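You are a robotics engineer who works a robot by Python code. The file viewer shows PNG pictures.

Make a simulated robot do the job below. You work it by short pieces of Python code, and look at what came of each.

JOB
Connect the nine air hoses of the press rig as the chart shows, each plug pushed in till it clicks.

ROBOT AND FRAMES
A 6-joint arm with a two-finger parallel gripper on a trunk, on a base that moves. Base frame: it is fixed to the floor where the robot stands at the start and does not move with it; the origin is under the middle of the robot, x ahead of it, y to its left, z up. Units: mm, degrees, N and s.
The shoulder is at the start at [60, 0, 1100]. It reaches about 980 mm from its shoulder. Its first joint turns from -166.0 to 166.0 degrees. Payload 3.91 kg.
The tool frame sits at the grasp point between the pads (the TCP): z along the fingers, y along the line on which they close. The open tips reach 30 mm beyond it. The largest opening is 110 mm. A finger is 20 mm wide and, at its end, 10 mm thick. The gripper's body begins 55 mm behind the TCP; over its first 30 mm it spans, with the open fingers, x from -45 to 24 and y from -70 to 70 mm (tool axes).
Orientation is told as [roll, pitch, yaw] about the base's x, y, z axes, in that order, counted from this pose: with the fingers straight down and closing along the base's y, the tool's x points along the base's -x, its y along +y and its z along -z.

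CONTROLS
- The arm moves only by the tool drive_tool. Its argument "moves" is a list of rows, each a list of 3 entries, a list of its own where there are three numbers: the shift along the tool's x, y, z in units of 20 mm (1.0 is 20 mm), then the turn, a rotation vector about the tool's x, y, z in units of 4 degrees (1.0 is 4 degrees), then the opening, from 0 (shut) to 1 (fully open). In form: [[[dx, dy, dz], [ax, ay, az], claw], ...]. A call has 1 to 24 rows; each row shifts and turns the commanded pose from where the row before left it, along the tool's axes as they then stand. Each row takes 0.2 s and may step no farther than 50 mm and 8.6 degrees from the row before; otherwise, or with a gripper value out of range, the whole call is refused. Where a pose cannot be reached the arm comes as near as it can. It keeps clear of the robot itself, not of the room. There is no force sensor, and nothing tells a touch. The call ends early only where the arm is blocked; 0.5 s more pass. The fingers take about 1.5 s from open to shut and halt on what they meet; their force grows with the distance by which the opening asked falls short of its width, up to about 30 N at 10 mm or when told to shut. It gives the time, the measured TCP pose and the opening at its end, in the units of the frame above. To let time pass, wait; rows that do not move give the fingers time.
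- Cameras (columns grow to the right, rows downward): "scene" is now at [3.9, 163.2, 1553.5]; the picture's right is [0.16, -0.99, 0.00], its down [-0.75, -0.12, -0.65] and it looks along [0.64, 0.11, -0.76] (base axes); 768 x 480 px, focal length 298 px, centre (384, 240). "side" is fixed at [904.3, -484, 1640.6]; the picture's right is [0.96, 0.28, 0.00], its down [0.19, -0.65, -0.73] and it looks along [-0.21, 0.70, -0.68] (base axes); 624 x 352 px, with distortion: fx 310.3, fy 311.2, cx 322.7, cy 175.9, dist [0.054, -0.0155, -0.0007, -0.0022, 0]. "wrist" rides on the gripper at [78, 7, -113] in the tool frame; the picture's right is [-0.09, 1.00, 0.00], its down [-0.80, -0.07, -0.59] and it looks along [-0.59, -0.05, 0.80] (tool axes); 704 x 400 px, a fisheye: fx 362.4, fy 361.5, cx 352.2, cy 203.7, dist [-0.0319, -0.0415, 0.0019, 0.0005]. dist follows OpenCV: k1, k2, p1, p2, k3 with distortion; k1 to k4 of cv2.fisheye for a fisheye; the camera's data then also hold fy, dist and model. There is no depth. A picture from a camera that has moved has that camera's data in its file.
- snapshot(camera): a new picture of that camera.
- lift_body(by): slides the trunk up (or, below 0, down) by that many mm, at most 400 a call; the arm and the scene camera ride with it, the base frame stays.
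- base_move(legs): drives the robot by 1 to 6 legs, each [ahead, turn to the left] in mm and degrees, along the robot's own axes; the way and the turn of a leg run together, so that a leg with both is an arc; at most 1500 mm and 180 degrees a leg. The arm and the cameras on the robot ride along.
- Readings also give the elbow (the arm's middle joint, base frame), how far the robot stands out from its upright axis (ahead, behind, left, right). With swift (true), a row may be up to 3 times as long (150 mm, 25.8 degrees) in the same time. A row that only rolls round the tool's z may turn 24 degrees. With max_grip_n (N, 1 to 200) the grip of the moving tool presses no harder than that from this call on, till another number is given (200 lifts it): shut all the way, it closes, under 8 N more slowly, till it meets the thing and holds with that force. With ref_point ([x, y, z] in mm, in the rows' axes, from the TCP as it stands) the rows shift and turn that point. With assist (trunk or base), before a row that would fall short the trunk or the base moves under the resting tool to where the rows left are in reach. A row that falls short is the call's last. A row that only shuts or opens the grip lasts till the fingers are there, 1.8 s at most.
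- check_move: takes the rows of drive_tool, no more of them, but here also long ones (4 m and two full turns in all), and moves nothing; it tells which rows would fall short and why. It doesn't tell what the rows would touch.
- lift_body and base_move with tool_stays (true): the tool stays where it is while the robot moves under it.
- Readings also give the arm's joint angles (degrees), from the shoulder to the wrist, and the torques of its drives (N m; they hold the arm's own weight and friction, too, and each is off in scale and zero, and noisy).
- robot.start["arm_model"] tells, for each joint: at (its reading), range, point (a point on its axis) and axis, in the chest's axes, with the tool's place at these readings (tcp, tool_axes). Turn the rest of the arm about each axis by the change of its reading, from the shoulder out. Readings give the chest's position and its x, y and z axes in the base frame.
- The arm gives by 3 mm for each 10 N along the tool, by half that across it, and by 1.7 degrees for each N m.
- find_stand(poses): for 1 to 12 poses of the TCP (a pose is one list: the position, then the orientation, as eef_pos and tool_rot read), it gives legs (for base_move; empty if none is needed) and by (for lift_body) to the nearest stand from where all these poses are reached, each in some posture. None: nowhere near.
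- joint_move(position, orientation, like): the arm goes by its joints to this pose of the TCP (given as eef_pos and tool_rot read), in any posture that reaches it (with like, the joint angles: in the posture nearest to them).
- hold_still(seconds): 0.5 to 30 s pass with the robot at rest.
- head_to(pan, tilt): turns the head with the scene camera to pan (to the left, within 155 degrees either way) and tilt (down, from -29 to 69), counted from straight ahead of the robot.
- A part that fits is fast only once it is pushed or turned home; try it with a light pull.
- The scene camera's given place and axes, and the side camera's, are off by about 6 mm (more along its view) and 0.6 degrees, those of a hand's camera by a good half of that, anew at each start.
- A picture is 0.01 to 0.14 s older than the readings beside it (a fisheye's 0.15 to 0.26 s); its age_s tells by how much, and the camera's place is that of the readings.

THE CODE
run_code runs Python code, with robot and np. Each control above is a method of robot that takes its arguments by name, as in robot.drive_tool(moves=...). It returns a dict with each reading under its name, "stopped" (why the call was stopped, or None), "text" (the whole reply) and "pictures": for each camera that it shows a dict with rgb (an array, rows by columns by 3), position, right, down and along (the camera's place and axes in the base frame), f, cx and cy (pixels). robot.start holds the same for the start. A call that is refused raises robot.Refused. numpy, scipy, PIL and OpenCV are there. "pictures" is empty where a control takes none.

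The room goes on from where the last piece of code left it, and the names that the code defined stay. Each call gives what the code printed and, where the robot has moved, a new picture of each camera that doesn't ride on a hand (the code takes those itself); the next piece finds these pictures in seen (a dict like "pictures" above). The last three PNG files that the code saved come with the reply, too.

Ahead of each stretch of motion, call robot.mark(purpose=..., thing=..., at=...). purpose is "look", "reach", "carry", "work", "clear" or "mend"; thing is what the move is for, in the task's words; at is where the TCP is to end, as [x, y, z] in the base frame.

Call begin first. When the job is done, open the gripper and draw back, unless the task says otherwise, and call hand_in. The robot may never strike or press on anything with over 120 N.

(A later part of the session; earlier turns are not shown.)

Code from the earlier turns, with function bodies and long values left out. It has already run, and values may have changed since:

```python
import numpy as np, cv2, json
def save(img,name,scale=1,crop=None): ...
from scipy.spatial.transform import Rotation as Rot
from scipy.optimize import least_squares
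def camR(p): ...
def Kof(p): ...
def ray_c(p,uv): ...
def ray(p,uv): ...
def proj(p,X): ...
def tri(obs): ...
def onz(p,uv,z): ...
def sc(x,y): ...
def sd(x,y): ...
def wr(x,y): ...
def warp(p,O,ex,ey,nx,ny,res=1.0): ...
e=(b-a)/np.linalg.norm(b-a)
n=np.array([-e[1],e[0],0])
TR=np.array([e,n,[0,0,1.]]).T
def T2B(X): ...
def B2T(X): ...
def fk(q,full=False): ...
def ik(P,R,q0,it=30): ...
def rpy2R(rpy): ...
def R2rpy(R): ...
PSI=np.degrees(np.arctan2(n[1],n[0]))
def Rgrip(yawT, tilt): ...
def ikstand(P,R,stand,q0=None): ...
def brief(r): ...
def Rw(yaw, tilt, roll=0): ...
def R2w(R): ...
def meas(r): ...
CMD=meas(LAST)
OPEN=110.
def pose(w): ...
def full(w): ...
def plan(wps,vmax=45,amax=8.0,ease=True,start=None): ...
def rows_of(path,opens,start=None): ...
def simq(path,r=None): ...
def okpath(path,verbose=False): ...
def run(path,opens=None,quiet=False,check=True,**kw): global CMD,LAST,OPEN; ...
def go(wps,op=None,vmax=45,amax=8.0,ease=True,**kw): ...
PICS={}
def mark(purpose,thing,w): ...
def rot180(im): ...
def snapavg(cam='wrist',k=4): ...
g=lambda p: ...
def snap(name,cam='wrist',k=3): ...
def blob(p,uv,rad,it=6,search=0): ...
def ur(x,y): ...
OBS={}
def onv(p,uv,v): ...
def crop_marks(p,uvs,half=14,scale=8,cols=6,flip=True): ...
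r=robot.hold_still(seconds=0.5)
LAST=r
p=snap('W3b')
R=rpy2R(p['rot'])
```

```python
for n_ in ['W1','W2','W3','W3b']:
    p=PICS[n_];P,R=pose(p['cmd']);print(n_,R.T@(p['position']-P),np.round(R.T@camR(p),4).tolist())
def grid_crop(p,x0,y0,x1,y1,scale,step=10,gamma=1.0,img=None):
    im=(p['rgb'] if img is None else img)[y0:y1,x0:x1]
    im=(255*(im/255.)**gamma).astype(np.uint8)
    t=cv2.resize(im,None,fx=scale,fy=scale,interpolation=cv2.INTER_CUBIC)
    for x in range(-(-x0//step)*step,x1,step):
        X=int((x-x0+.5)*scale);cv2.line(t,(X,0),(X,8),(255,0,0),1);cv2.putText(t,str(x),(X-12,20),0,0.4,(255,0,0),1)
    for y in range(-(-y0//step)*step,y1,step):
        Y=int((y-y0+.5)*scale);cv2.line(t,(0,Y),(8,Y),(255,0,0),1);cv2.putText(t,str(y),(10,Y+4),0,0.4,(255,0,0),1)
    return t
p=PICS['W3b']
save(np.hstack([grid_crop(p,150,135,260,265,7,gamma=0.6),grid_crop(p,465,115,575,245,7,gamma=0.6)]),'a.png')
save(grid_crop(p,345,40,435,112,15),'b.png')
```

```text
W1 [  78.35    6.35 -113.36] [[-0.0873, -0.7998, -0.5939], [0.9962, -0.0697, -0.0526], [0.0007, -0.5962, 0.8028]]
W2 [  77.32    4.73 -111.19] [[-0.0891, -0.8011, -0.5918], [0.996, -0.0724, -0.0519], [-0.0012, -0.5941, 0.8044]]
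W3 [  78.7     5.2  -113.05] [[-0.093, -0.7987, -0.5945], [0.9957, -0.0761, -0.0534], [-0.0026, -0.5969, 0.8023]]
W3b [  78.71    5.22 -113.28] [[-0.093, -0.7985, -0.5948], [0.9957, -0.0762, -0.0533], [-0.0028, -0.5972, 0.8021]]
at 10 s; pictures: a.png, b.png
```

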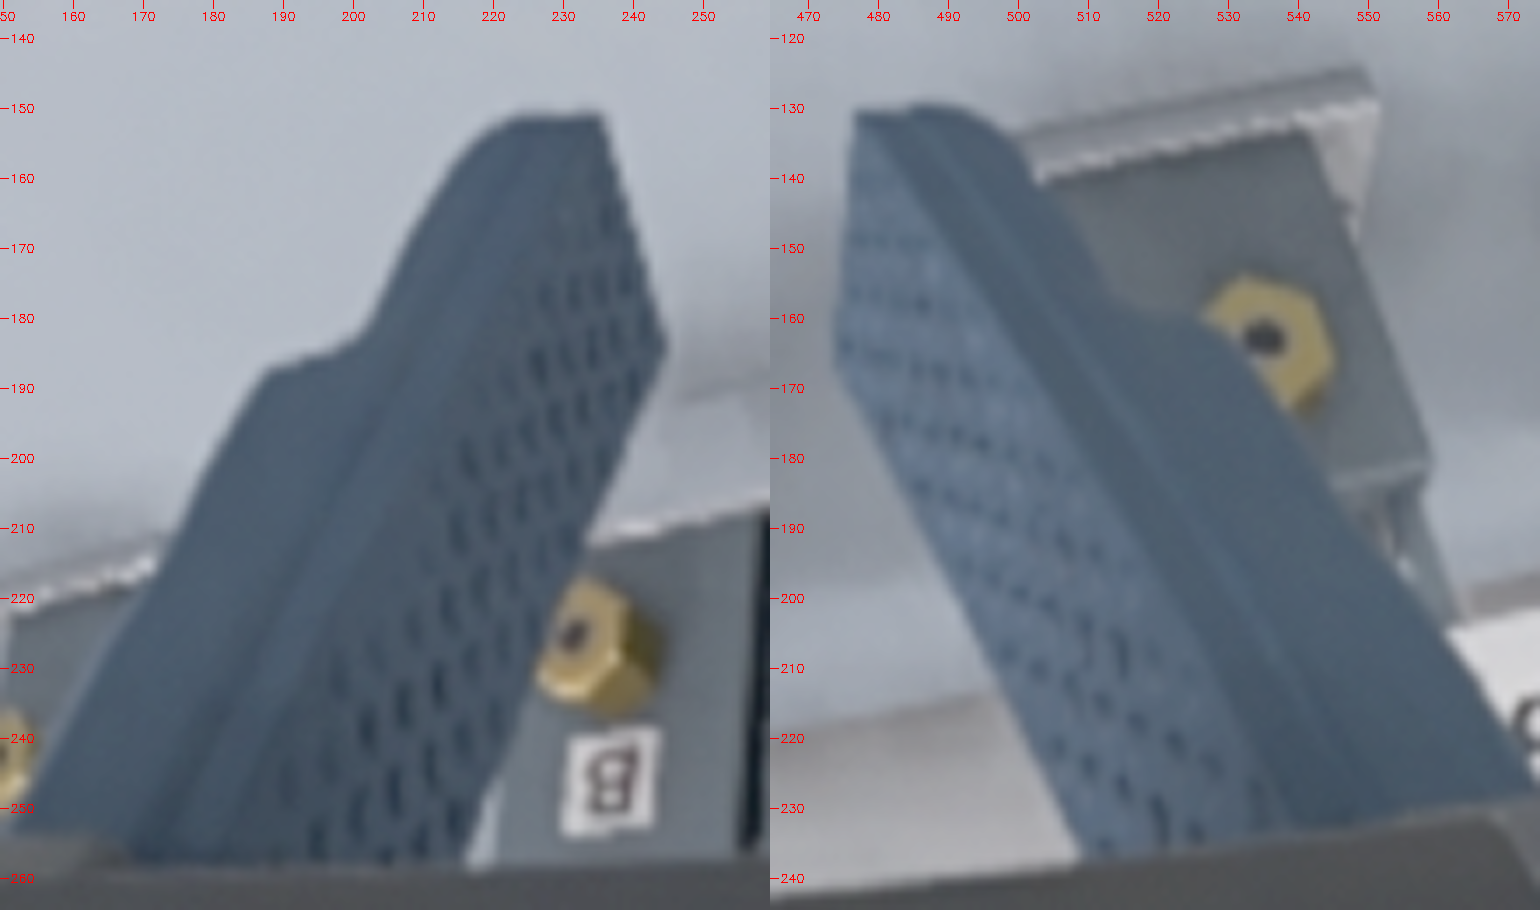

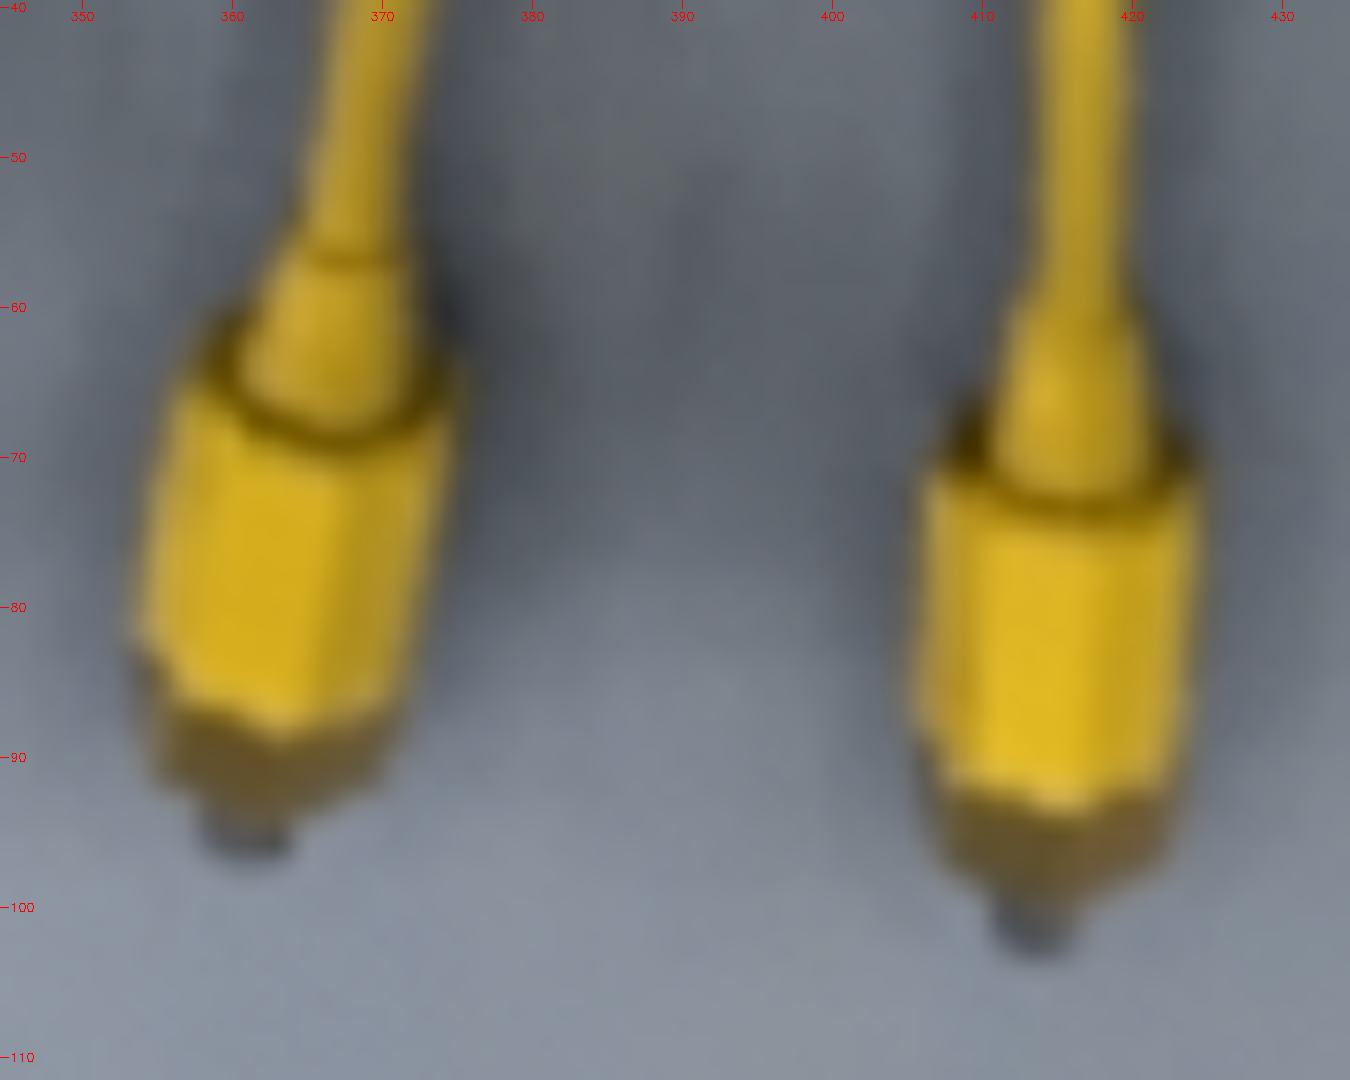

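```python
HE_t0=np.array([78.1,6.1,-113.2])
HE_R0=camR({'right':[-0.0880,0.9961,0.0005],'down':[-0.8004,-0.0704,-0.5953],'along':[-0.5931,-0.0528,0.8034]})
WK={k:PICS['W3b'][k] for k in('f','fy','cx','cy','dist','model')}
def camat(P,R,t=None,Rc=None,rgb=None):
    t=HE_t if t is None else t;Rc=HE_R if Rc is None else Rc
    M=R@Rc;d=dict(WK);d.update(position=P+R@t,right=M[:,0],down=M[:,1],along=M[:,2],rgb=rgb);return d
HE_t=HE_t0.copy();HE_R=HE_R0.copy()
CT=camat(np.zeros(3),np.eye(3))
FC=np.array([[10,-55,30],[-10,-55,30],[10,55,30],[-10,55,30.]]);FU=np.array([[235.7,150.7],[245.2,184.3],[476.5,130.2],[473.4,167]])
print(proj(CT,FC),proj(CT,FC)-FU)
for X,uv in zip(FC,FU):
    d=ray(CT,uv);print(CT['position']+d*(X[1]-CT['position'][1])/d[1])
def f(x):
    c=camat(np.zeros(3),np.eye(3),HE_t0+x[:3],Rot.from_rotvec(np.radians(x[3:])).as_matrix()@HE_R0)
    return np.r_[(proj(c,FC)-FU).ravel()/0.4,x[:3]/3.,x[3:]/0.3]
so=least_squares(f,np.zeros(6));print(so.x,so.fun)
```

```text
[[233.28 146.44]
 [243.41 182.33]
 [474.32 127.65]
 [471.05 165.56]] [[-2.42 -4.26]
 [-1.79 -1.97]
 [-2.18 -2.55]
 [-2.35 -1.44]]
[  6.92 -55.    31.47]
[-12.15 -55.    31.48]
[10.29 55.   26.69]
[-8.6  55.   26.34]
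[ 1.62 -0.82  0.89 -0.09 -0.21  0.28] [-0.74 -2.77  1.33  2.43 -0.09 -0.88 -0.55  1.32  0.54 -0.27  0.3  -0.3  -0.68  0.92]
at 10 s; pictures: none, as the robot has not moved
```

```python
def f(x):
    c=camat(np.zeros(3),np.eye(3),HE_t0+x[:3],Rot.from_rotvec(np.radians(x[3:6])).as_matrix()@HE_R0)
    F=FC.copy();F[:,0]*=x[6]/10
    return np.r_[(proj(c,F)-FU).ravel()/0.4,x[:3]/3.,x[3:6]/0.3]
so=least_squares(f,np.r_[np.zeros(6),10]);print(so.x,so.fun)
HE_t=HE_t0+so.x[:3];HE_R=Rot.from_rotvec(np.radians(so.x[3:6])).as_matrix()@HE_R0
def fixcam(p):
    # the given camera pose with the mount's correction
    Rt=camR(p)@HE_R0.T;P=np.array(p['position'])-Rt@HE_t0
    return camat(P,Rt,rgb=p['rgb'])
DIM=dict(cone=10.,rc0=2.8,rc1=4.0,L=17.,r=7.,Ln=7.,rn=6.5,Lt=10.,rt=2.5,rh=2.1)
def chroma(rgb,col):
    a=rgb.astype(np.float32)
    if col=='y': return (a[...,0]+a[...,1])/2-a[...,2]
    if col=='r': return a[...,0]-(a[...,1]+a[...,2])/2
    return a[...,2]-a[...,0]
ANG=np.linspace(0,2*np.pi,24,endpoint=False)
def circ(C,d,s,r):
    e1=np.cross(d,[0.01,0.02,1]);e1/=np.linalg.norm(e1);e2=np.cross(d,e1)
    return C+s*d+r*(np.outer(np.cos(ANG),e1)+np.outer(np.sin(ANG),e2))
def sdf_poly(uv,xs,ys):
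    h=cv2.convexHull(uv.astype(np.float32),returnPoints=False).ravel();P=uv[h];Q=np.roll(P,-1,0)
    E=Q-P;l=np.linalg.norm(E,axis=1);k=l>1e-6;P=P[k];E=E[k]/l[k,None];N=np.c_[E[:,1],-E[:,0]]
    if ((uv.mean(0)-P[0])@N[0])>0: N=-N
    return (np.stack([xs,ys],-1)@N.T-(P*N).sum(1)).max(-1)
from scipy.special import erf
def plug_parts(cam,C,d,D=None):
    # C: middle of the coloured body
    D=D or DIM;h=D['L']/2
    segs={'tip':[(h+D['Ln'],D['rt']),(h+D['Ln']+D['Lt'],D['rt'])],'nut':[(h,D['rn']),(h+D['Ln'],D['rn'])],'body':[(-h,D['r']),(h,D['r'])],'rear':[(-h,D['r']),(-h-0.01,D['r'])],'cone':[(-h-D['cone'],D['rc0']),(-h,D['rc1'])],'hose':[(-h-D['cone']-7,D['rh']),(-h-D['cone'],D['rh'])]}
    allp=np.vstack([circ(C,d,s,r) for v in segs.values() for s,r in v]);uv=proj(cam,allp).reshape(len(segs),-1,2)
    return dict(zip(segs,uv))
def plug_masks(cam,C,d,xs,ys,D=None,sig=0.8):
    parts=plug_parts(cam,C,d,D);order=list(parts)
    if d@(C-cam['position'])<0: order=order[::-1]
    out={};rest=np.ones(xs.shape)
    for k in order[::-1]:
        m=0.5-0.5*erf(sdf_poly(parts[k],xs,ys)/(sig*1.414));out[k]=m*rest;rest=rest*(1-m)
    out['bg']=rest;return out
def dirT(yaw,pitch=0):
    y,p_=np.radians(yaw+PSI),np.radians(pitch);return np.array([np.cos(y)*np.cos(p_),np.sin(y)*np.cos(p_),np.sin(p_)])
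def roi(cam,C,d,pad=4,D=None):
    parts=plug_parts(cam,C,d,D);uv=np.vstack([parts[k] for k in('tip','nut','body','cone')])
    H,W=cam['rgb'].shape[:2];lo=np.maximum(np.floor(uv.min(0)-pad),0).astype(int);hi=np.minimum(np.ceil(uv.max(0)+pad),[W-1,H-1]).astype(int)
    ys,xs=np.mgrid[lo[1]:hi[1]+1,lo[0]:hi[0]+1];k=sdf_poly(uv,xs,ys)<pad
    return xs[k],ys[k]
def plug_res(cam,C,d,xs,ys,col,D=None,wl=0.3,sig=0.8):
    M=plug_masks(cam,C,d,xs,ys,D,sig);A=np.stack([M['tip'],M['nut'],M['body'],M['rear'],M['cone']+M['hose'],M['bg']],1)
    px=cam['rgb'][ys,xs].astype(float);Y=np.c_[chroma(px,col),wl*px.mean(1)]
    co=np.linalg.solve(A.T@A+1e-2*np.eye(6),A.T@Y)
    return (A@co-Y).ravel()
def fit_table(cam,u,v,yaw,z,col,D=None,rounds=2,fixyaw=False):
    x=np.array([u,v,yaw],float)
    for rd in range(rounds):
        xs,ys=roi(cam,T2B([x[0],x[1],z]),dirT(x[2]),pad=7 if rd==0 else 4,D=D);y0=x[2]
        so=least_squares(lambda x: np.r_[plug_res(cam,T2B([x[0],x[1],z]),dirT(x[2]),xs,ys,col,D,sig=1.6 if rd==0 else 0.8),(x[2]-y0)*(50 if fixyaw else 0.2)],x,x_scale=[1,1,4],diff_step=None,max_nfev=30);x=so.x
    return x,np.sqrt(np.mean(so.fun**2))
def overlay(cam,items,half=40,scale=8,flip=True,D=None,gamma=0.8):
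    c=proj(cam,items[0][0]);M=np.array([[scale,0,half*scale-c[0]*scale],[0,scale,half*scale-c[1]*scale]],float)
    t=cv2.warpAffine((255*(cam['rgb']/255.)**gamma).astype(np.uint8),M,(2*half*scale+1,2*half*scale+1),flags=cv2.INTER_CUBIC)
    for C,d in items:
        for k,uv in plug_parts(cam,C,d,D).items():
            if k=='hose': continue
            q=(uv-c)*scale+half*scale;cv2.polylines(t,[cv2.convexHull(np.round(q*16).astype(np.int32))],True,(255,0,255),1,cv2.LINE_AA,4)
    return rot180(t) if flip else t
cam=fixcam(PICS['W3b']);ZP=814
i1=B2T(onz(cam,(364,75),ZP));i2=B2T(onz(cam,(415.5,80),ZP));print(i1,i2)
keys=['cone','rc0','rc1','L','r','Ln','rn','Lt','rt']
xa,_=fit_table(cam,*i1[:2],-20,ZP,'y');xb,_=fit_table(cam,*i2[:2],-8,ZP,'y');print(xa,xb)
rois=[roi(cam,T2B([x[0],x[1],ZP]),dirT(x[2]),5) for x in (xa,xb)]
def f(x):
    D=dict(DIM);D.update(zip(keys,x[6:]))
    return np.concatenate([plug_res(cam,T2B([x[3*i],x[3*i+1],ZP]),dirT(x[3*i+2]),*rois[i],'y',D,wl=0.7) for i in range(2)]+[(x[6:]-[DIM[k] for k in keys])*3])
so=least_squares(f,np.r_[xa,xb,[DIM[k] for k in keys]]);D=dict(DIM);D.update(zip(keys,so.x[6:]));print(so.x[:6],{k:round(v,2) for k,v in D.items()})
save(np.hstack([overlay(cam,[(T2B([so.x[3*i],so.x[3*i+1],ZP]),dirT(so.x[3*i+2]))],30,11,D=D) for i in range(2)]),'a.png')
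```

```text
[ 0.87 -0.76  0.69 -0.07  0.05  0.29  9.55] [-0.45 -0.94  0.4   0.59 -0.02  1.    0.01 -0.68  0.29 -0.25  0.23 -0.24  0.16  0.96]
[532.8  351.51 814.  ] [499.86 368.03 814.  ]
[531.89 349.74 -25.04] [499.71 366.29 -14.43]
[532.28 350.38 -25.16 499.88 366.95 -14.4 ] {'cone': np.float64(9.1), 'rc0': np.float64(2.1), 'rc1': np.float64(3.84), 'L': np.float64(16.87), 'r': np.float64(5.78), 'Ln': np.float64(6.0), 'rn': np.float64(6.49), 'Lt': np.float64(10.02), 'rt': np.float64(11.33), 'rh': 2.1}
at 10 s; pictures: a.png
```

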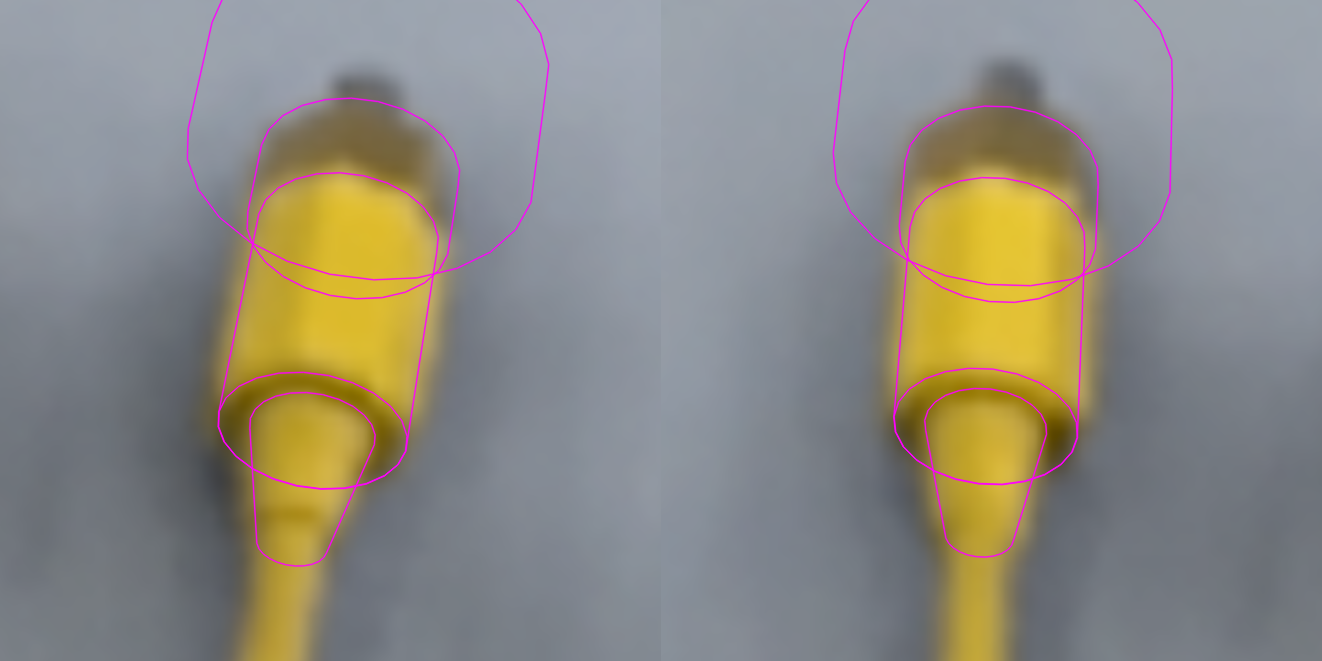

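```python
DIM.update(cone=9,rc0=2.6,rc1=3.9,L=17,r=6.3,Ln=6.5,rn=6.3,Lt=9.5,rt=2.4)
def plug_res(cam,C,d,xs,ys,col,D=None,wl=0.3,sig=0.8):
    M=plug_masks(cam,C,d,xs,ys,D,sig);gx=(xs-xs.mean())/10;gy=(ys-ys.mean())/10
    A=np.stack([M['tip'],M['nut'],M['body'],M['rear'],M['cone']+M['hose'],M['bg'],M['bg']*gx,M['bg']*gy],1)
    px=cam['rgb'][ys,xs].astype(float);Y=np.c_[chroma(px,col),wl*px.mean(1)]
    co=np.linalg.solve(A.T@A+1e-2*np.eye(A.shape[1]),A.T@Y)
    return (A@co-Y).ravel()
PL={'y1a':(320,206,-103),'y1b':(304,167,-103),'y2a':(258,369,62),'y2b':(243,338,72),'y3a':(504,375,-14),'y3b':(538,358,-25),'y4a':(955,429,90),'y4b':(957,389,90),'ra':(801,353,-68),'rb':(816,315,-68),'b1a':(605,138,-78),'b1b':(612,98,-78),'b2a':(914,186,-95),'b2b':(909,144,-95),'b3a':(1057,171,-147),'b3b':(1026,145,-147),'b4a':(1119,520,0),'b4b':(1159,520,0)}
def cent(cam,X,col,srch=12,z=814):
    # middle of the coloured body, found on a top view at height z
    O=T2B([X[0]-40,X[1]+40,z]);im=warp(cam,O,e,-n,161,161,0.5);c=chroma(im,col)
    yy,xx=np.mgrid[0:161,0:161];sm=cv2.GaussianBlur(c,(0,0),7);sm[np.hypot(xx-80,yy-80)>2*srch]=-999
    j,i=np.unravel_index(sm.argmax(),sm.shape);bg=np.median(c);pk=sm[j,i]
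    if pk-bg<45: return None
    wt=np.clip(c-(bg+0.6*(pk-bg)),0,None)*(np.hypot(xx-i,yy-j)<26)
    i=(wt*xx).sum()/wt.sum();j=(wt*yy).sum()/wt.sum()
    return proj(cam,O+0.5*i*e-0.5*j*n)
CAMS={k:(fixcam(PICS[k]) if k[0]=='W' else PICS[k]) for k in ['W0','W1','W2','W3b','S0','S1','S3','D0']}
tiles=[];cs=[]
for nm,cam in CAMS.items():
    for k,X in PL.items():
        uv=proj(cam,T2B([X[0],X[1],814]));H,W=cam['rgb'].shape[:2]
        if not(10<uv[0]<W-10 and 10<uv[1]<H-10): continue
        q=cent(cam,X,k[0],16)
        if q is not None: OBS[(nm,k)]=q;tiles.append((nm+k,q));cs.append(cam)
save(crop_marks(cs,tiles,half=12,scale=5,cols=13,flip=False),'a.png')
```

```text
at 10 s; pictures: a.png
```

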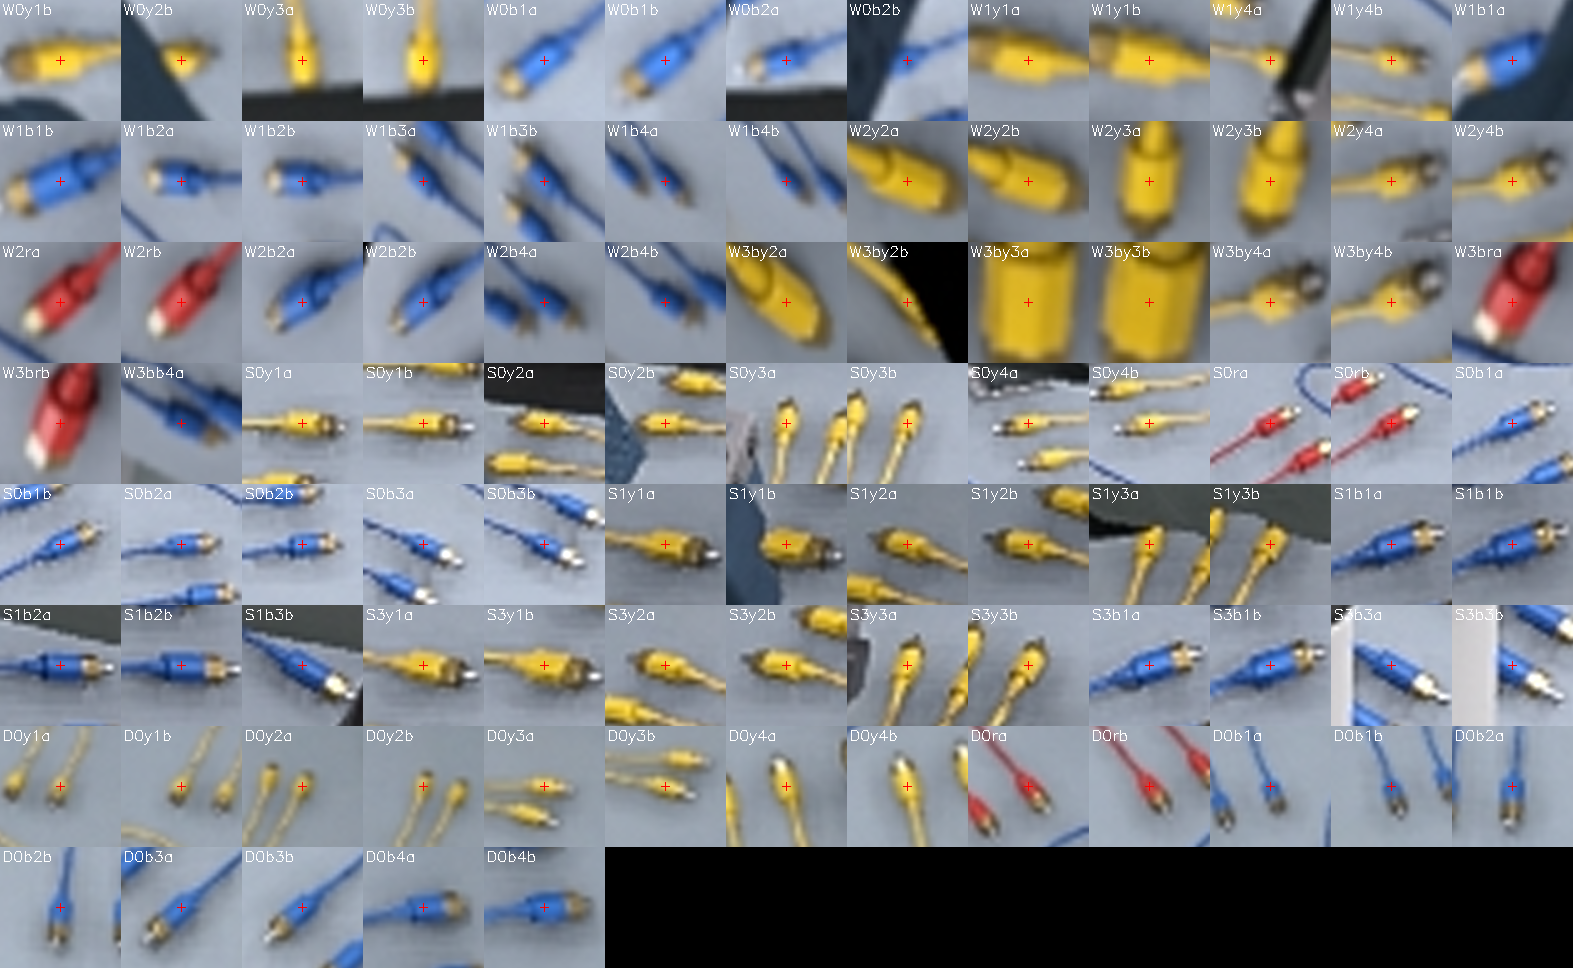

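```python
for k in [('W0','y2b'),('W0','b2b'),('W1','y4a'),('W3b','y2b'),('S1','y1b'),('W2','EJf'),('W2','EJt')]: OBS.pop(k,None)
for k in list(OBS):
    if k[0]=='W3': 
        OBS.pop(k)
OBS[('W3b','4B')]=blob(PICS['W3b'],(231.6,225.2),2.0);OBS[('W3b','PRf')]=np.array([535.2,163.2])
SOCK={'SUP':(198,458,875),'CLf':(303,458,850),'CLt':(303,458,950),'PRf':(413,458,850),'PRt':(413,458,950),'P':(511,458,875),'1B':(556,458,850),'2B':(606,458,850),'3B':(656,458,850),'4B':(706,458,850),'1A':(556,458,900),'2A':(606,458,900),'3A':(656,458,900),'4A':(706,458,900),'STf':(840,458,850),'STt':(840,458,950),'EJf':(950,458,850),'EJt':(950,458,950)}
def lvl(k): return 2 if k in('SUP','P') else 3 if k.endswith('t') else 1 if k.endswith('A') else 0
def ba(sigW={},verbose=True):
    names=sorted({k[0] for k in OBS});pls=sorted({k[1] for k in OBS if k[1] in PL});sk=list(SOCK)
    nC=len(names)
    def unpack(x):
        he=x[0:6];sm=x[6:12];cx=x[12:12+6*nC].reshape(-1,6);i=12+6*nC
        zp,v0,sl=x[i:i+3];i+=3;zl=x[i:i+4];i+=4
        S=x[i:i+3*len(sk)].reshape(-1,3);i+=3*len(sk);Pp=x[i:].reshape(-1,2)
        return he,sm,cx,zp,v0,sl,zl,S,Pp
    def cams(x):
        he,sm,cx=unpack(x)[:3];out={}
        t=HE_t0+he[:3];Rc=Rot.from_rotvec(np.radians(he[3:])).as_matrix()@HE_R0
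        for nm,c in zip(names,cx):
            p=PICS[nm];dR=Rot.from_rotvec(np.radians(c[3:])).as_matrix()
            if nm[0]=='W':
                Rt=camR(p)@HE_R0.T;P=np.array(p['position'])-Rt@HE_t0
                out[nm]=camat(P+c[:3],dR@Rt,t,Rc,p['rgb'])
            else:
                R=camR(p);P=np.array(p['position'])
                if nm[0]=='S': P=P+R@sm[:3];R=R@Rot.from_rotvec(np.radians(sm[3:])).as_matrix()
                R=dR@R;q=dict(p);q.update(position=P+c[:3],right=R[:,0],down=R[:,1],along=R[:,2]);out[nm]=q
        return out,camat(np.zeros(3),np.eye(3),t,Rc)
    by={nm:[k[1] for k in OBS if k[0]==nm] for nm in names}
    def f(x,rep=False):
        he,sm,cx,zp,v0,sl,zl,S,Pp=unpack(x);C,ct=cams(x)
        X={k:T2B(s_) for k,s_ in zip(sk,S)};X.update({k:T2B([*q,zp]) for k,q in zip(pls,Pp)})
        res=[]
        for nm in names:
            Xs=np.array([X[k] for k in by[nm]]);rr=proj(C[nm],Xs)-np.array([OBS[(nm,k)] for k in by[nm]])
            dist=np.linalg.norm(Xs-C[nm]['position'],axis=1)
            sg=np.array([0.25 if k in SOCK else np.hypot(0.3,0.8*350/d_) for k,d_ in zip(by[nm],dist)])
            res.append((rr/sg[:,None]).ravel())
            if rep: print(nm,len(rr),'rms',np.sqrt((rr**2).mean()).round(2),'worst',by[nm][np.abs(rr).max(1).argmax()],np.abs(rr).max().round(2),cx[names.index(nm)])
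        F=FC.copy();F[:,0]*=0.955
        res+=[(proj(ct,F)-FU).ravel()/0.5,he[:3]/3,he[3:]/0.3,sm[:3]/6,sm[3:]/0.5]
        for nm,c in zip(names,cx):
            sp,sr=sigW.get(nm,(6,0.5) if nm[0]=='D' else (0.6,0.1));res+=[c[:3]/sp,c[3:]/sr]
        res+=[(S[:,1]-v0-sl*(S[:,0]-600)/1000)/0.3,(S[:,2]-zl[[lvl(k) for k in sk]])/0.15,(S[:,0]-[SOCK[k][0] for k in sk])/30]
        U=dict(zip(sk,S[:,0]))
        res.append(np.array([U[a_]-U[b_] for a_,b_ in [('CLf','CLt'),('PRf','PRt'),('STf','STt'),('EJf','EJt'),('1A','1B'),('2A','2B'),('3A','3B'),('4A','4B')]]+[U['1B']-2*U['2B']+U['3B'],U['2B']-2*U['3B']+U['4B']])/0.1)
        return np.concatenate(res)
    x0=np.r_[HE_t-HE_t0,np.degrees(Rot.from_matrix(HE_R@HE_R0.T).as_rotvec()),np.zeros(6+6*nC),814,458,0,850,900,875,950,np.array([SOCK[k] for k in sk],float).ravel(),np.array([PL[k][:2] for k in pls],float).ravel()]
    so=least_squares(f,x0,loss='soft_l1',f_scale=2,x_scale='jac',max_nfev=25)
    sd_=np.sqrt(np.diag(np.linalg.pinv(so.jac.T@so.jac)));u_=unpack(so.x);s_=unpack(sd_)
    if verbose:
        f(so.x,True);print('he',u_[0],s_[0]);print('scene',u_[1]);print('zp,v0,sl',np.array(u_[3:6]),np.array(s_[3:6]),'zl',u_[6],s_[6])
        print({k:np.round(v,1).tolist() for k,v in zip(sk,u_[7])});print({k:np.round(v,1).tolist() for k,v in zip(pls,u_[8])})
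    return dict(he=u_[0],sm=u_[1],cams=cams(so.x)[0],zp=u_[3],S=dict(zip(sk,u_[7])),P=dict(zip(pls,u_[8])),sl=u_[5])
tiles=[];cs=[]
for nm in ['S0','S3']:
    for k,X in SOCK.items():
        uv=proj(PICS[nm],T2B(X));tiles.append((nm+k,uv));cs.append(PICS[nm])
save(crop_marks(cs,tiles,half=8,scale=9,cols=9,flip=False),'a.png')
SIG={'W2':(6,1.0)}
B=ba(SIG)
```

```text
D0 18 rms 0.23 worst b3a 0.51 [-3.12  1.49 -4.36  0.02 -0.54  0.12]
S0 16 rms 0.16 worst y1a 0.37 [-0.11 -0.09  0.15 -0.    0.02 -0.04]
S1 10 rms 0.18 worst b3b 0.55 [-0.06  0.06  0.03  0.01 -0.    0.  ]
S3 10 rms 0.31 worst b3b 1.04 [ 0.16  0.07 -0.17 -0.01 -0.02  0.04]
W0 6 rms 0.14 worst y3a 0.26 [ 0.12 -0.02  0.09  0.01 -0.06 -0.04]
W1 11 rms 0.32 worst b1a 1.0 [ 0.15  0.02  0.17 -0.05 -0.01 -0.08]
W2 22 rms 0.15 worst b4a 0.43 [-5.57 -0.26  0.84 -0.33  0.51 -0.06]
W3b 16 rms 1.43 worst b4a 7.86 [-0.18 -0.02 -0.25 -0.03  0.02  0.14]
he [ 1.13 -0.8   0.76 -0.07 -0.04  0.26] [0.35 0.35 0.38 0.1  0.12 0.1 ]
scene [-1.86  1.76 -0.89 -0.14 -0.07 -0.13]
zp,v0,sl [807.98 462.78   5.35] [1.17 2.48 3.07] zl [844.93 897.17 871.9  946.31] [1.62 1.34 1.45 1.02]
{'SUP': [192.3, 460.6, 871.9], 'CLf': [301.9, 461.2, 844.9], 'CLt': [301.9, 461.2, 946.3], 'PRf': [412.4, 461.9, 845.0], 'PRt': [412.4, 461.7, 946.3], 'P': [511.6, 462.3, 871.9], '1B': [557.8, 462.5, 844.9], '2B': [610.0, 462.9, 844.9], '3B': [662.1, 463.1, 844.9], '4B': [714.3, 463.3, 844.9], '1A': [557.8, 462.5, 897.2], '2A': [610.0, 462.8, 897.2], '3A': [662.1, 463.2, 897.2], '4A': [714.3, 463.4, 897.2], 'STf': [854.1, 464.2, 844.9], 'STt': [854.1, 464.1, 946.3], 'EJf': [950.0, 464.7, 844.9], 'EJt': [950.0, 464.7, 946.3]}
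{'b1a': [599.4, 137.8], 'b1b': [608.5, 98.2], 'b2a': [910.2, 188.4], 'b2b': [904.2, 147.1], 'b3a': [1054.2, 177.0], 'b3b': [1022.2, 149.9], 'b4a': [1115.4, 521.3], 'b4b': [1155.6, 521.3], 'ra': [797.4, 357.0], 'rb': [812.5, 318.5], 'y1a': [313.3, 208.8], 'y1b': [300.5, 168.9], 'y2a': [254.7, 368.3], 'y2b': [238.0, 338.2], 'y3a': [500.4, 374.9], 'y3b': [534.5, 357.5], 'y4a': [956.6, 433.6], 'y4b': [960.7, 392.3]}
at 10 s; pictures: a.png
```

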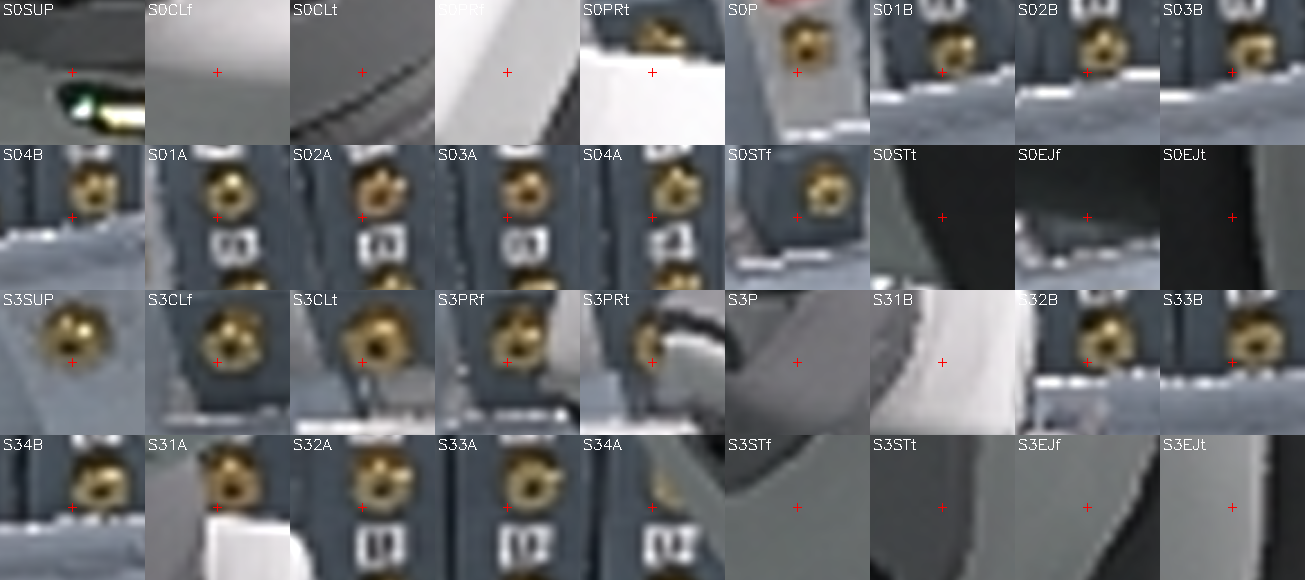

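```python
OBS.pop(('W3b','b4a'),None);OBS.pop(('S3','b3b'),None);OBS.pop(('W1','b1a'),None)
tiles=[];cs=[]
for nm,ks in [('S0',['P','1B','2B','3B','4B','1A','2A','3A','4A','STf']),('S3',['SUP','CLf','CLt','PRf','2B','3B','4B','1A','2A','3A'])]:
    for k in ks:
        uv=proj(B['cams'][nm],T2B(B['S'][k]));q=blob(PICS[nm],uv,1.0,search=1);print(nm,k,q-uv,end='; ');OBS[(nm,k)]=q;tiles.append((nm+k,q));cs.append(PICS[nm])
save(crop_marks(cs,tiles,half=8,scale=9,cols=10,flip=False),'a.png')
SOCK['EJf']=(964,464,845);SOCK['EJt']=(964,464,946)
print();B=ba(SIG)
```

```text
S0 P [ 0.03 -0.42]; S0 1B [0.11 0.03]; S0 2B [ 0.04 -0.42]; S0 3B [-0.32  0.08]; S0 4B [-0.07 -0.46]; S0 1A [ 0.05 -0.42]; S0 2A [ 0.09 -0.25]; S0 3A [ 0.04 -0.33]; S0 4A [-0.09 -0.17]; S0 STf [0.09 0.02]; S3 SUP [-0.15 -0.17]; S3 CLf [-0.01 -0.39]; S3 CLt [ 0.05 -0.19]; S3 PRf [-0.06 -0.2 ]; S3 2B [-0.14 -0.45]; S3 3B [-0.2  -0.53]; S3 4B [-0.25 -0.49]; S3 1A [-0.16 -0.23]; S3 2A [-0.08 -0.34]; S3 3A [-0.13 -0.37]; 
D0 18 rms 0.23 worst b3b 0.47 [-2.3   1.75 -3.83  0.01 -0.55  0.16]
S0 26 rms 0.16 worst y1a 0.4 [-0.07 -0.03  0.14 -0.01  0.   -0.01]
S1 10 rms 0.16 worst b2a 0.39 [ 0.05  0.07 -0.1   0.   -0.02  0.02]
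S3 19 rms 0.11 worst y1b 0.3 [ 0.02 -0.   -0.02 -0.    0.02 -0.01]
W0 6 rms 0.17 worst b1b 0.27 [ 0.06  0.05  0.01  0.03 -0.03 -0.03]
W1 10 rms 0.19 worst b4a 0.39 [ 0.15 -0.13  0.17 -0.05  0.02 -0.05]
W2 22 rms 0.14 worst b4a 0.39 [-5.48 -0.78  0.71 -0.28  0.49 -0.  ]
W3b 15 rms 0.34 worst y3a 0.93 [-0.14  0.1  -0.12 -0.03 -0.03  0.09]
he [ 1.26 -0.76  0.8  -0.06 -0.09  0.25] [0.35 0.34 0.37 0.09 0.12 0.1 ]
scene [-3.48 -0.18 -0.81 -0.28  0.03 -0.15]
zp,v0,sl [807.95 462.45   5.91] [1.08 1.27 2.74] zl [845.61 897.76 872.52 946.68] [1.03 0.95 1.   0.85]
{'SUP': [192.8, 460.0, 872.5], 'CLf': [302.6, 460.7, 845.6], 'CLt': [302.5, 460.6, 946.7], 'PRf': [412.7, 461.4, 845.6], 'PRt': [412.6, 461.3, 946.7], 'P': [511.7, 462.0, 872.5], '1B': [557.8, 462.2, 845.6], '2B': [609.9, 462.6, 845.6], '3B': [662.0, 462.8, 845.6], '4B': [714.1, 463.0, 845.6], '1A': [557.8, 462.2, 897.7], '2A': [609.9, 462.5, 897.7], '3A': [662.0, 462.9, 897.8], '4A': [714.1, 463.1, 897.8], 'STf': [853.7, 463.9, 845.6], 'STt': [853.7, 464.0, 946.7], 'EJf': [964.0, 464.6, 845.6], 'EJt': [964.0, 464.6, 946.7]}
{'b1a': [598.8, 137.9], 'b1b': [608.4, 98.3], 'b2a': [910.3, 188.8], 'b2b': [904.3, 147.5], 'b3a': [1054.7, 177.0], 'b3b': [1022.0, 150.8], 'b4a': [1114.7, 522.4], 'b4b': [1155.6, 522.1], 'ra': [797.6, 357.3], 'rb': [812.8, 318.8], 'y1a': [313.2, 208.8], 'y1b': [300.4, 168.9], 'y2a': [254.9, 368.4], 'y2b': [238.2, 338.1], 'y3a': [500.4, 375.0], 'y3b': [534.5, 357.6], 'y4a': [956.9, 434.0], 'y4b': [961.0, 392.7]}
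at 10 s; pictures: a.png
```

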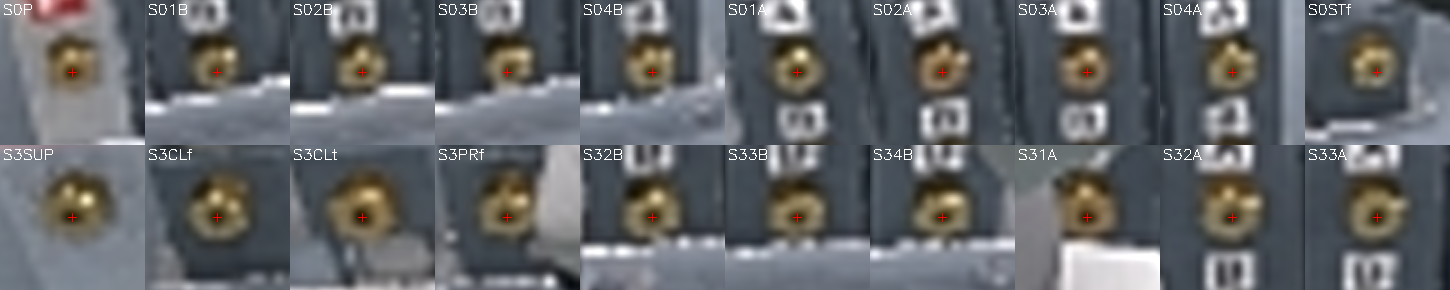

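```python
def setHE(B):
    global HE_t,HE_R,CT
    HE_t=HE_t0+B['he'][:3];HE_R=Rot.from_rotvec(np.radians(B['he'][3:])).as_matrix()@HE_R0;CT=camat(np.zeros(3),np.eye(3))
setHE(B);ZP=808.0;ZG=834.6;SG=-11.6;TILT=25
for k,v in B['P'].items(): PL[k]=(v[0],v[1],PL[k][2])
def fwd(yaw): return np.array([-np.sin(np.radians(yaw)),np.cos(np.radians(yaw)),0])
def grasp_pose(u,v,yaw,up=0,back=0): return np.r_[np.array([u,v,ZG+up])+(SG-back)*fwd(yaw),yaw,TILT,0]
def go(wps,op=None,vmax=45,amax=8.0,ease=True,rest=0,**kw):
    path=plan(wps,vmax,amax,ease);path=path+[path[-1]]*rest
    opens=[OPEN]*len(path) if op is None else [op]*len(path)
    return run(path,opens,**kw)
cam=fixcam(PICS['W3b']);x,er=fit_table(cam,*PL['y3b'],ZP,'y');print(x,er)
r=go([grasp_pose(*x,up=28,back=8)],op=28,vmax=30,rest=2)
p=snap('W4');cam=fixcam(p)
x,er=fit_table(cam,*x,ZP,'y');print(x,er)
save(rot180(p['rgb']),'a.png',2);save(overlay(cam,[(T2B([x[0],x[1],ZP]),dirT(x[2]))],45,10),'b.png')
```

```text
[533.5  355.62 -25.23] 10.4315366088426
t 11.7 cmd [525.14 337.89 862.6  -25.23  25.     0.  ] meas-cmd [-0.47 -0.93  1.1   0.26  0.    0.  ] w 27.6 tq [-0.36, -21.23, 0.12, -4.68, -0.11, -0.05, -0.07]
[532.88 356.71 -24.69] 10.143485493384315
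at 12 s; pictures: scene, side, a.png, b.png
```

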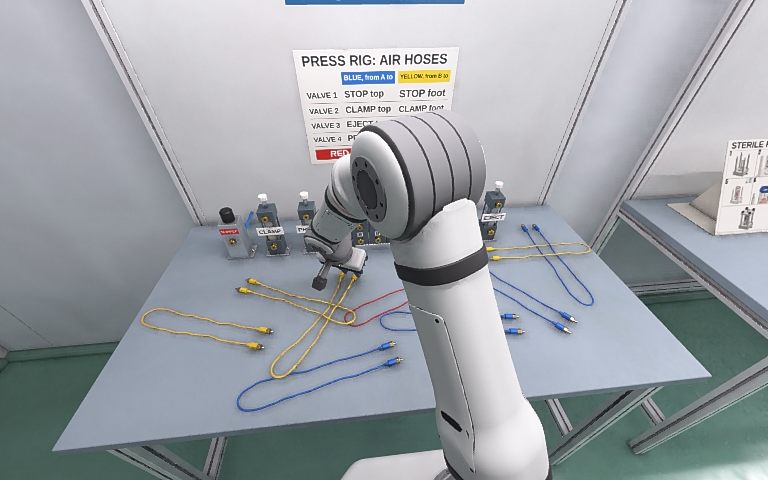

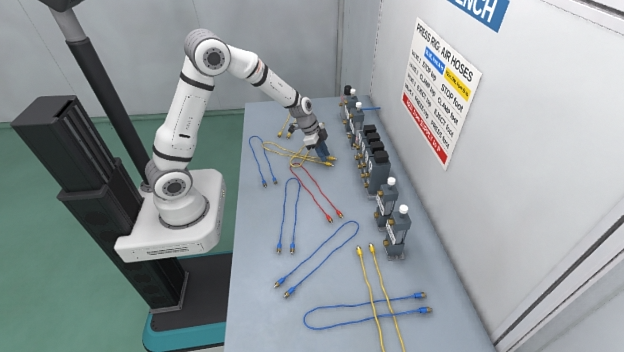

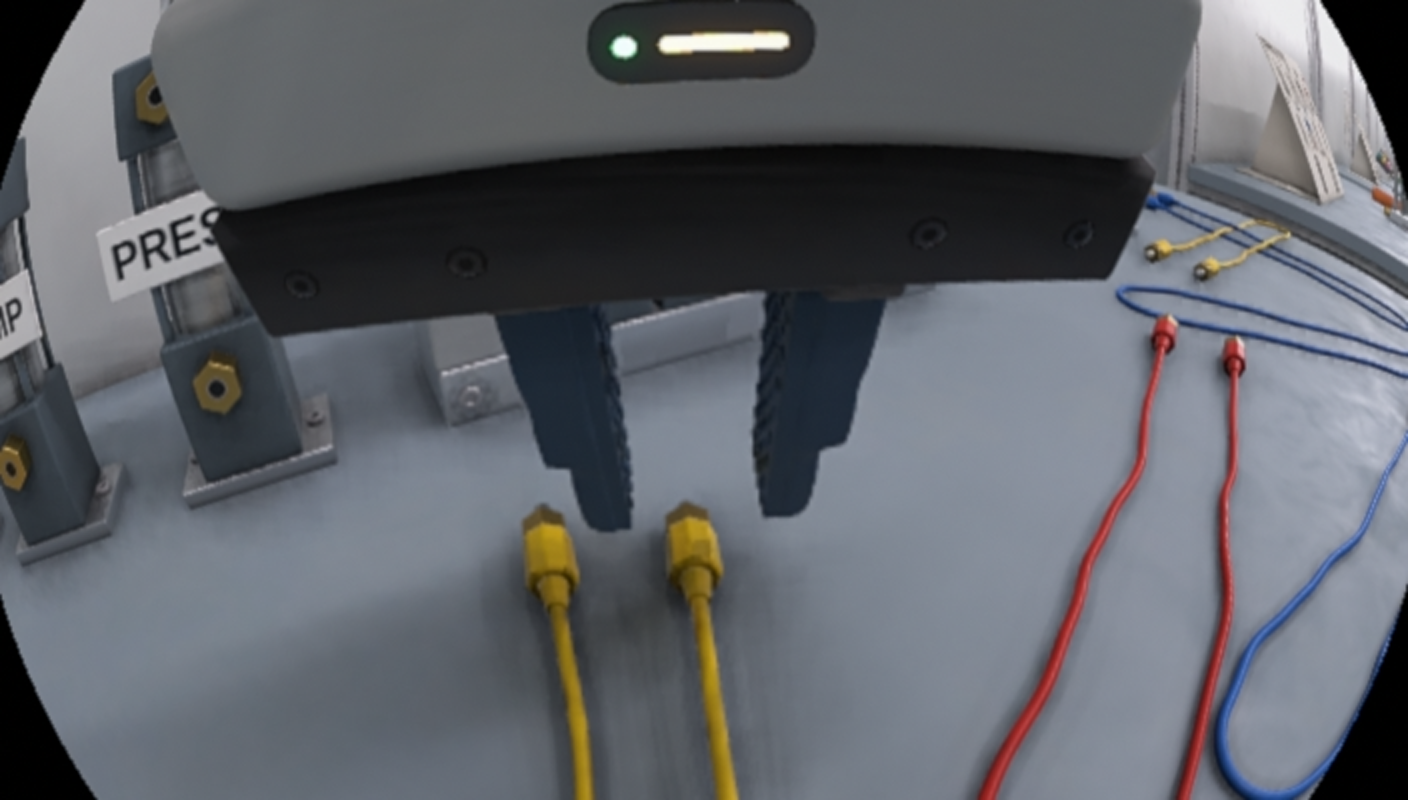

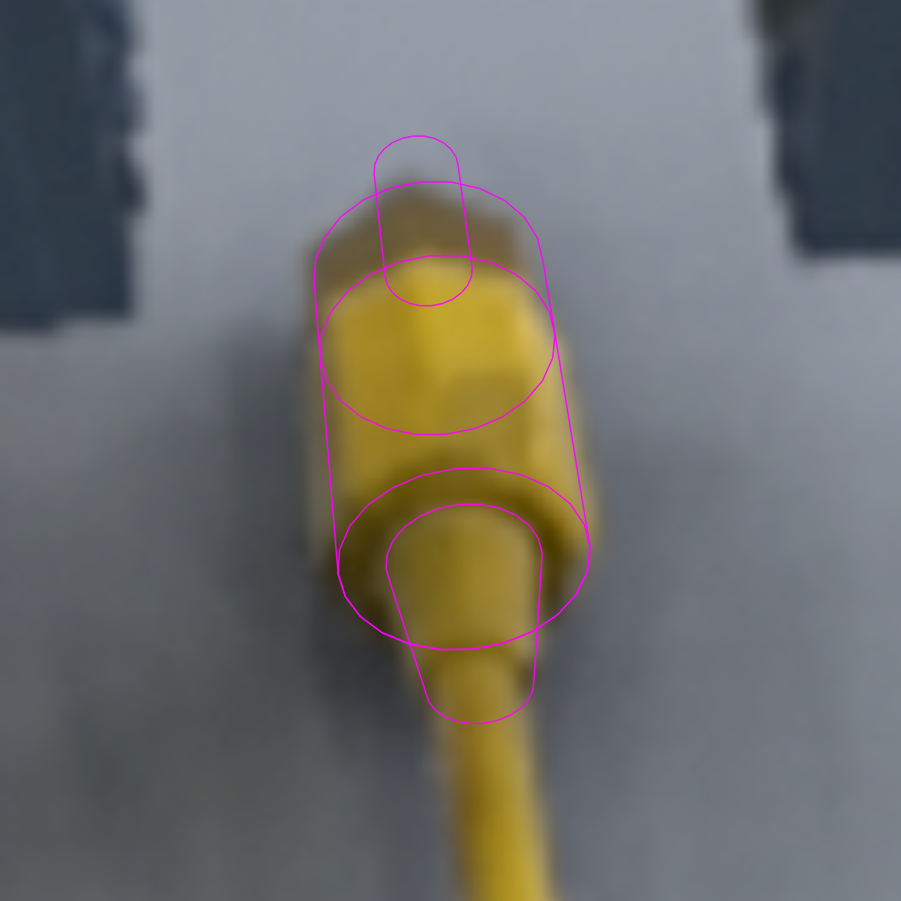

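```python
def plugview(cam,u,v,yaw,z=None,res=0.1,L=70,Wd=30):
    z=z or ZP;d=dirT(yaw);q=np.array([d[1],-d[0],0])
    O=T2B([u,v,z])-d*L/2-q*Wd/2;im=warp(cam,O,d,q,int(L/res),int(Wd/res),res)
    for s_ in range(-30,35,5):
        X=int((s_+L/2)/res);cv2.line(im,(X,0),(X,12),(255,0,0),1);cv2.putText(im,str(s_),(X-8,26),0,0.4,(255,0,0),1)
    return im
C_=B['cams']
ims=[plugview(C_['W1'],*PL['y1a']),plugview(C_['W1'],*PL['y1b']),plugview(C_['W0'],*PL['y1b']),plugview(C_['W1'],*PL['b1b']),plugview(C_['W3b'],*PL['y3b']),plugview(C_['W3b'],*PL['y3a']),plugview(fixcam(PICS['W4']),*PL['y3b']),plugview(fixcam(PICS['W4']),*PL['y3a'])]
save(np.vstack([np.hstack(ims[i:i+2]) for i in range(0,8,2)]),'a.png')
```

```text
at 12 s; pictures: a.png
```

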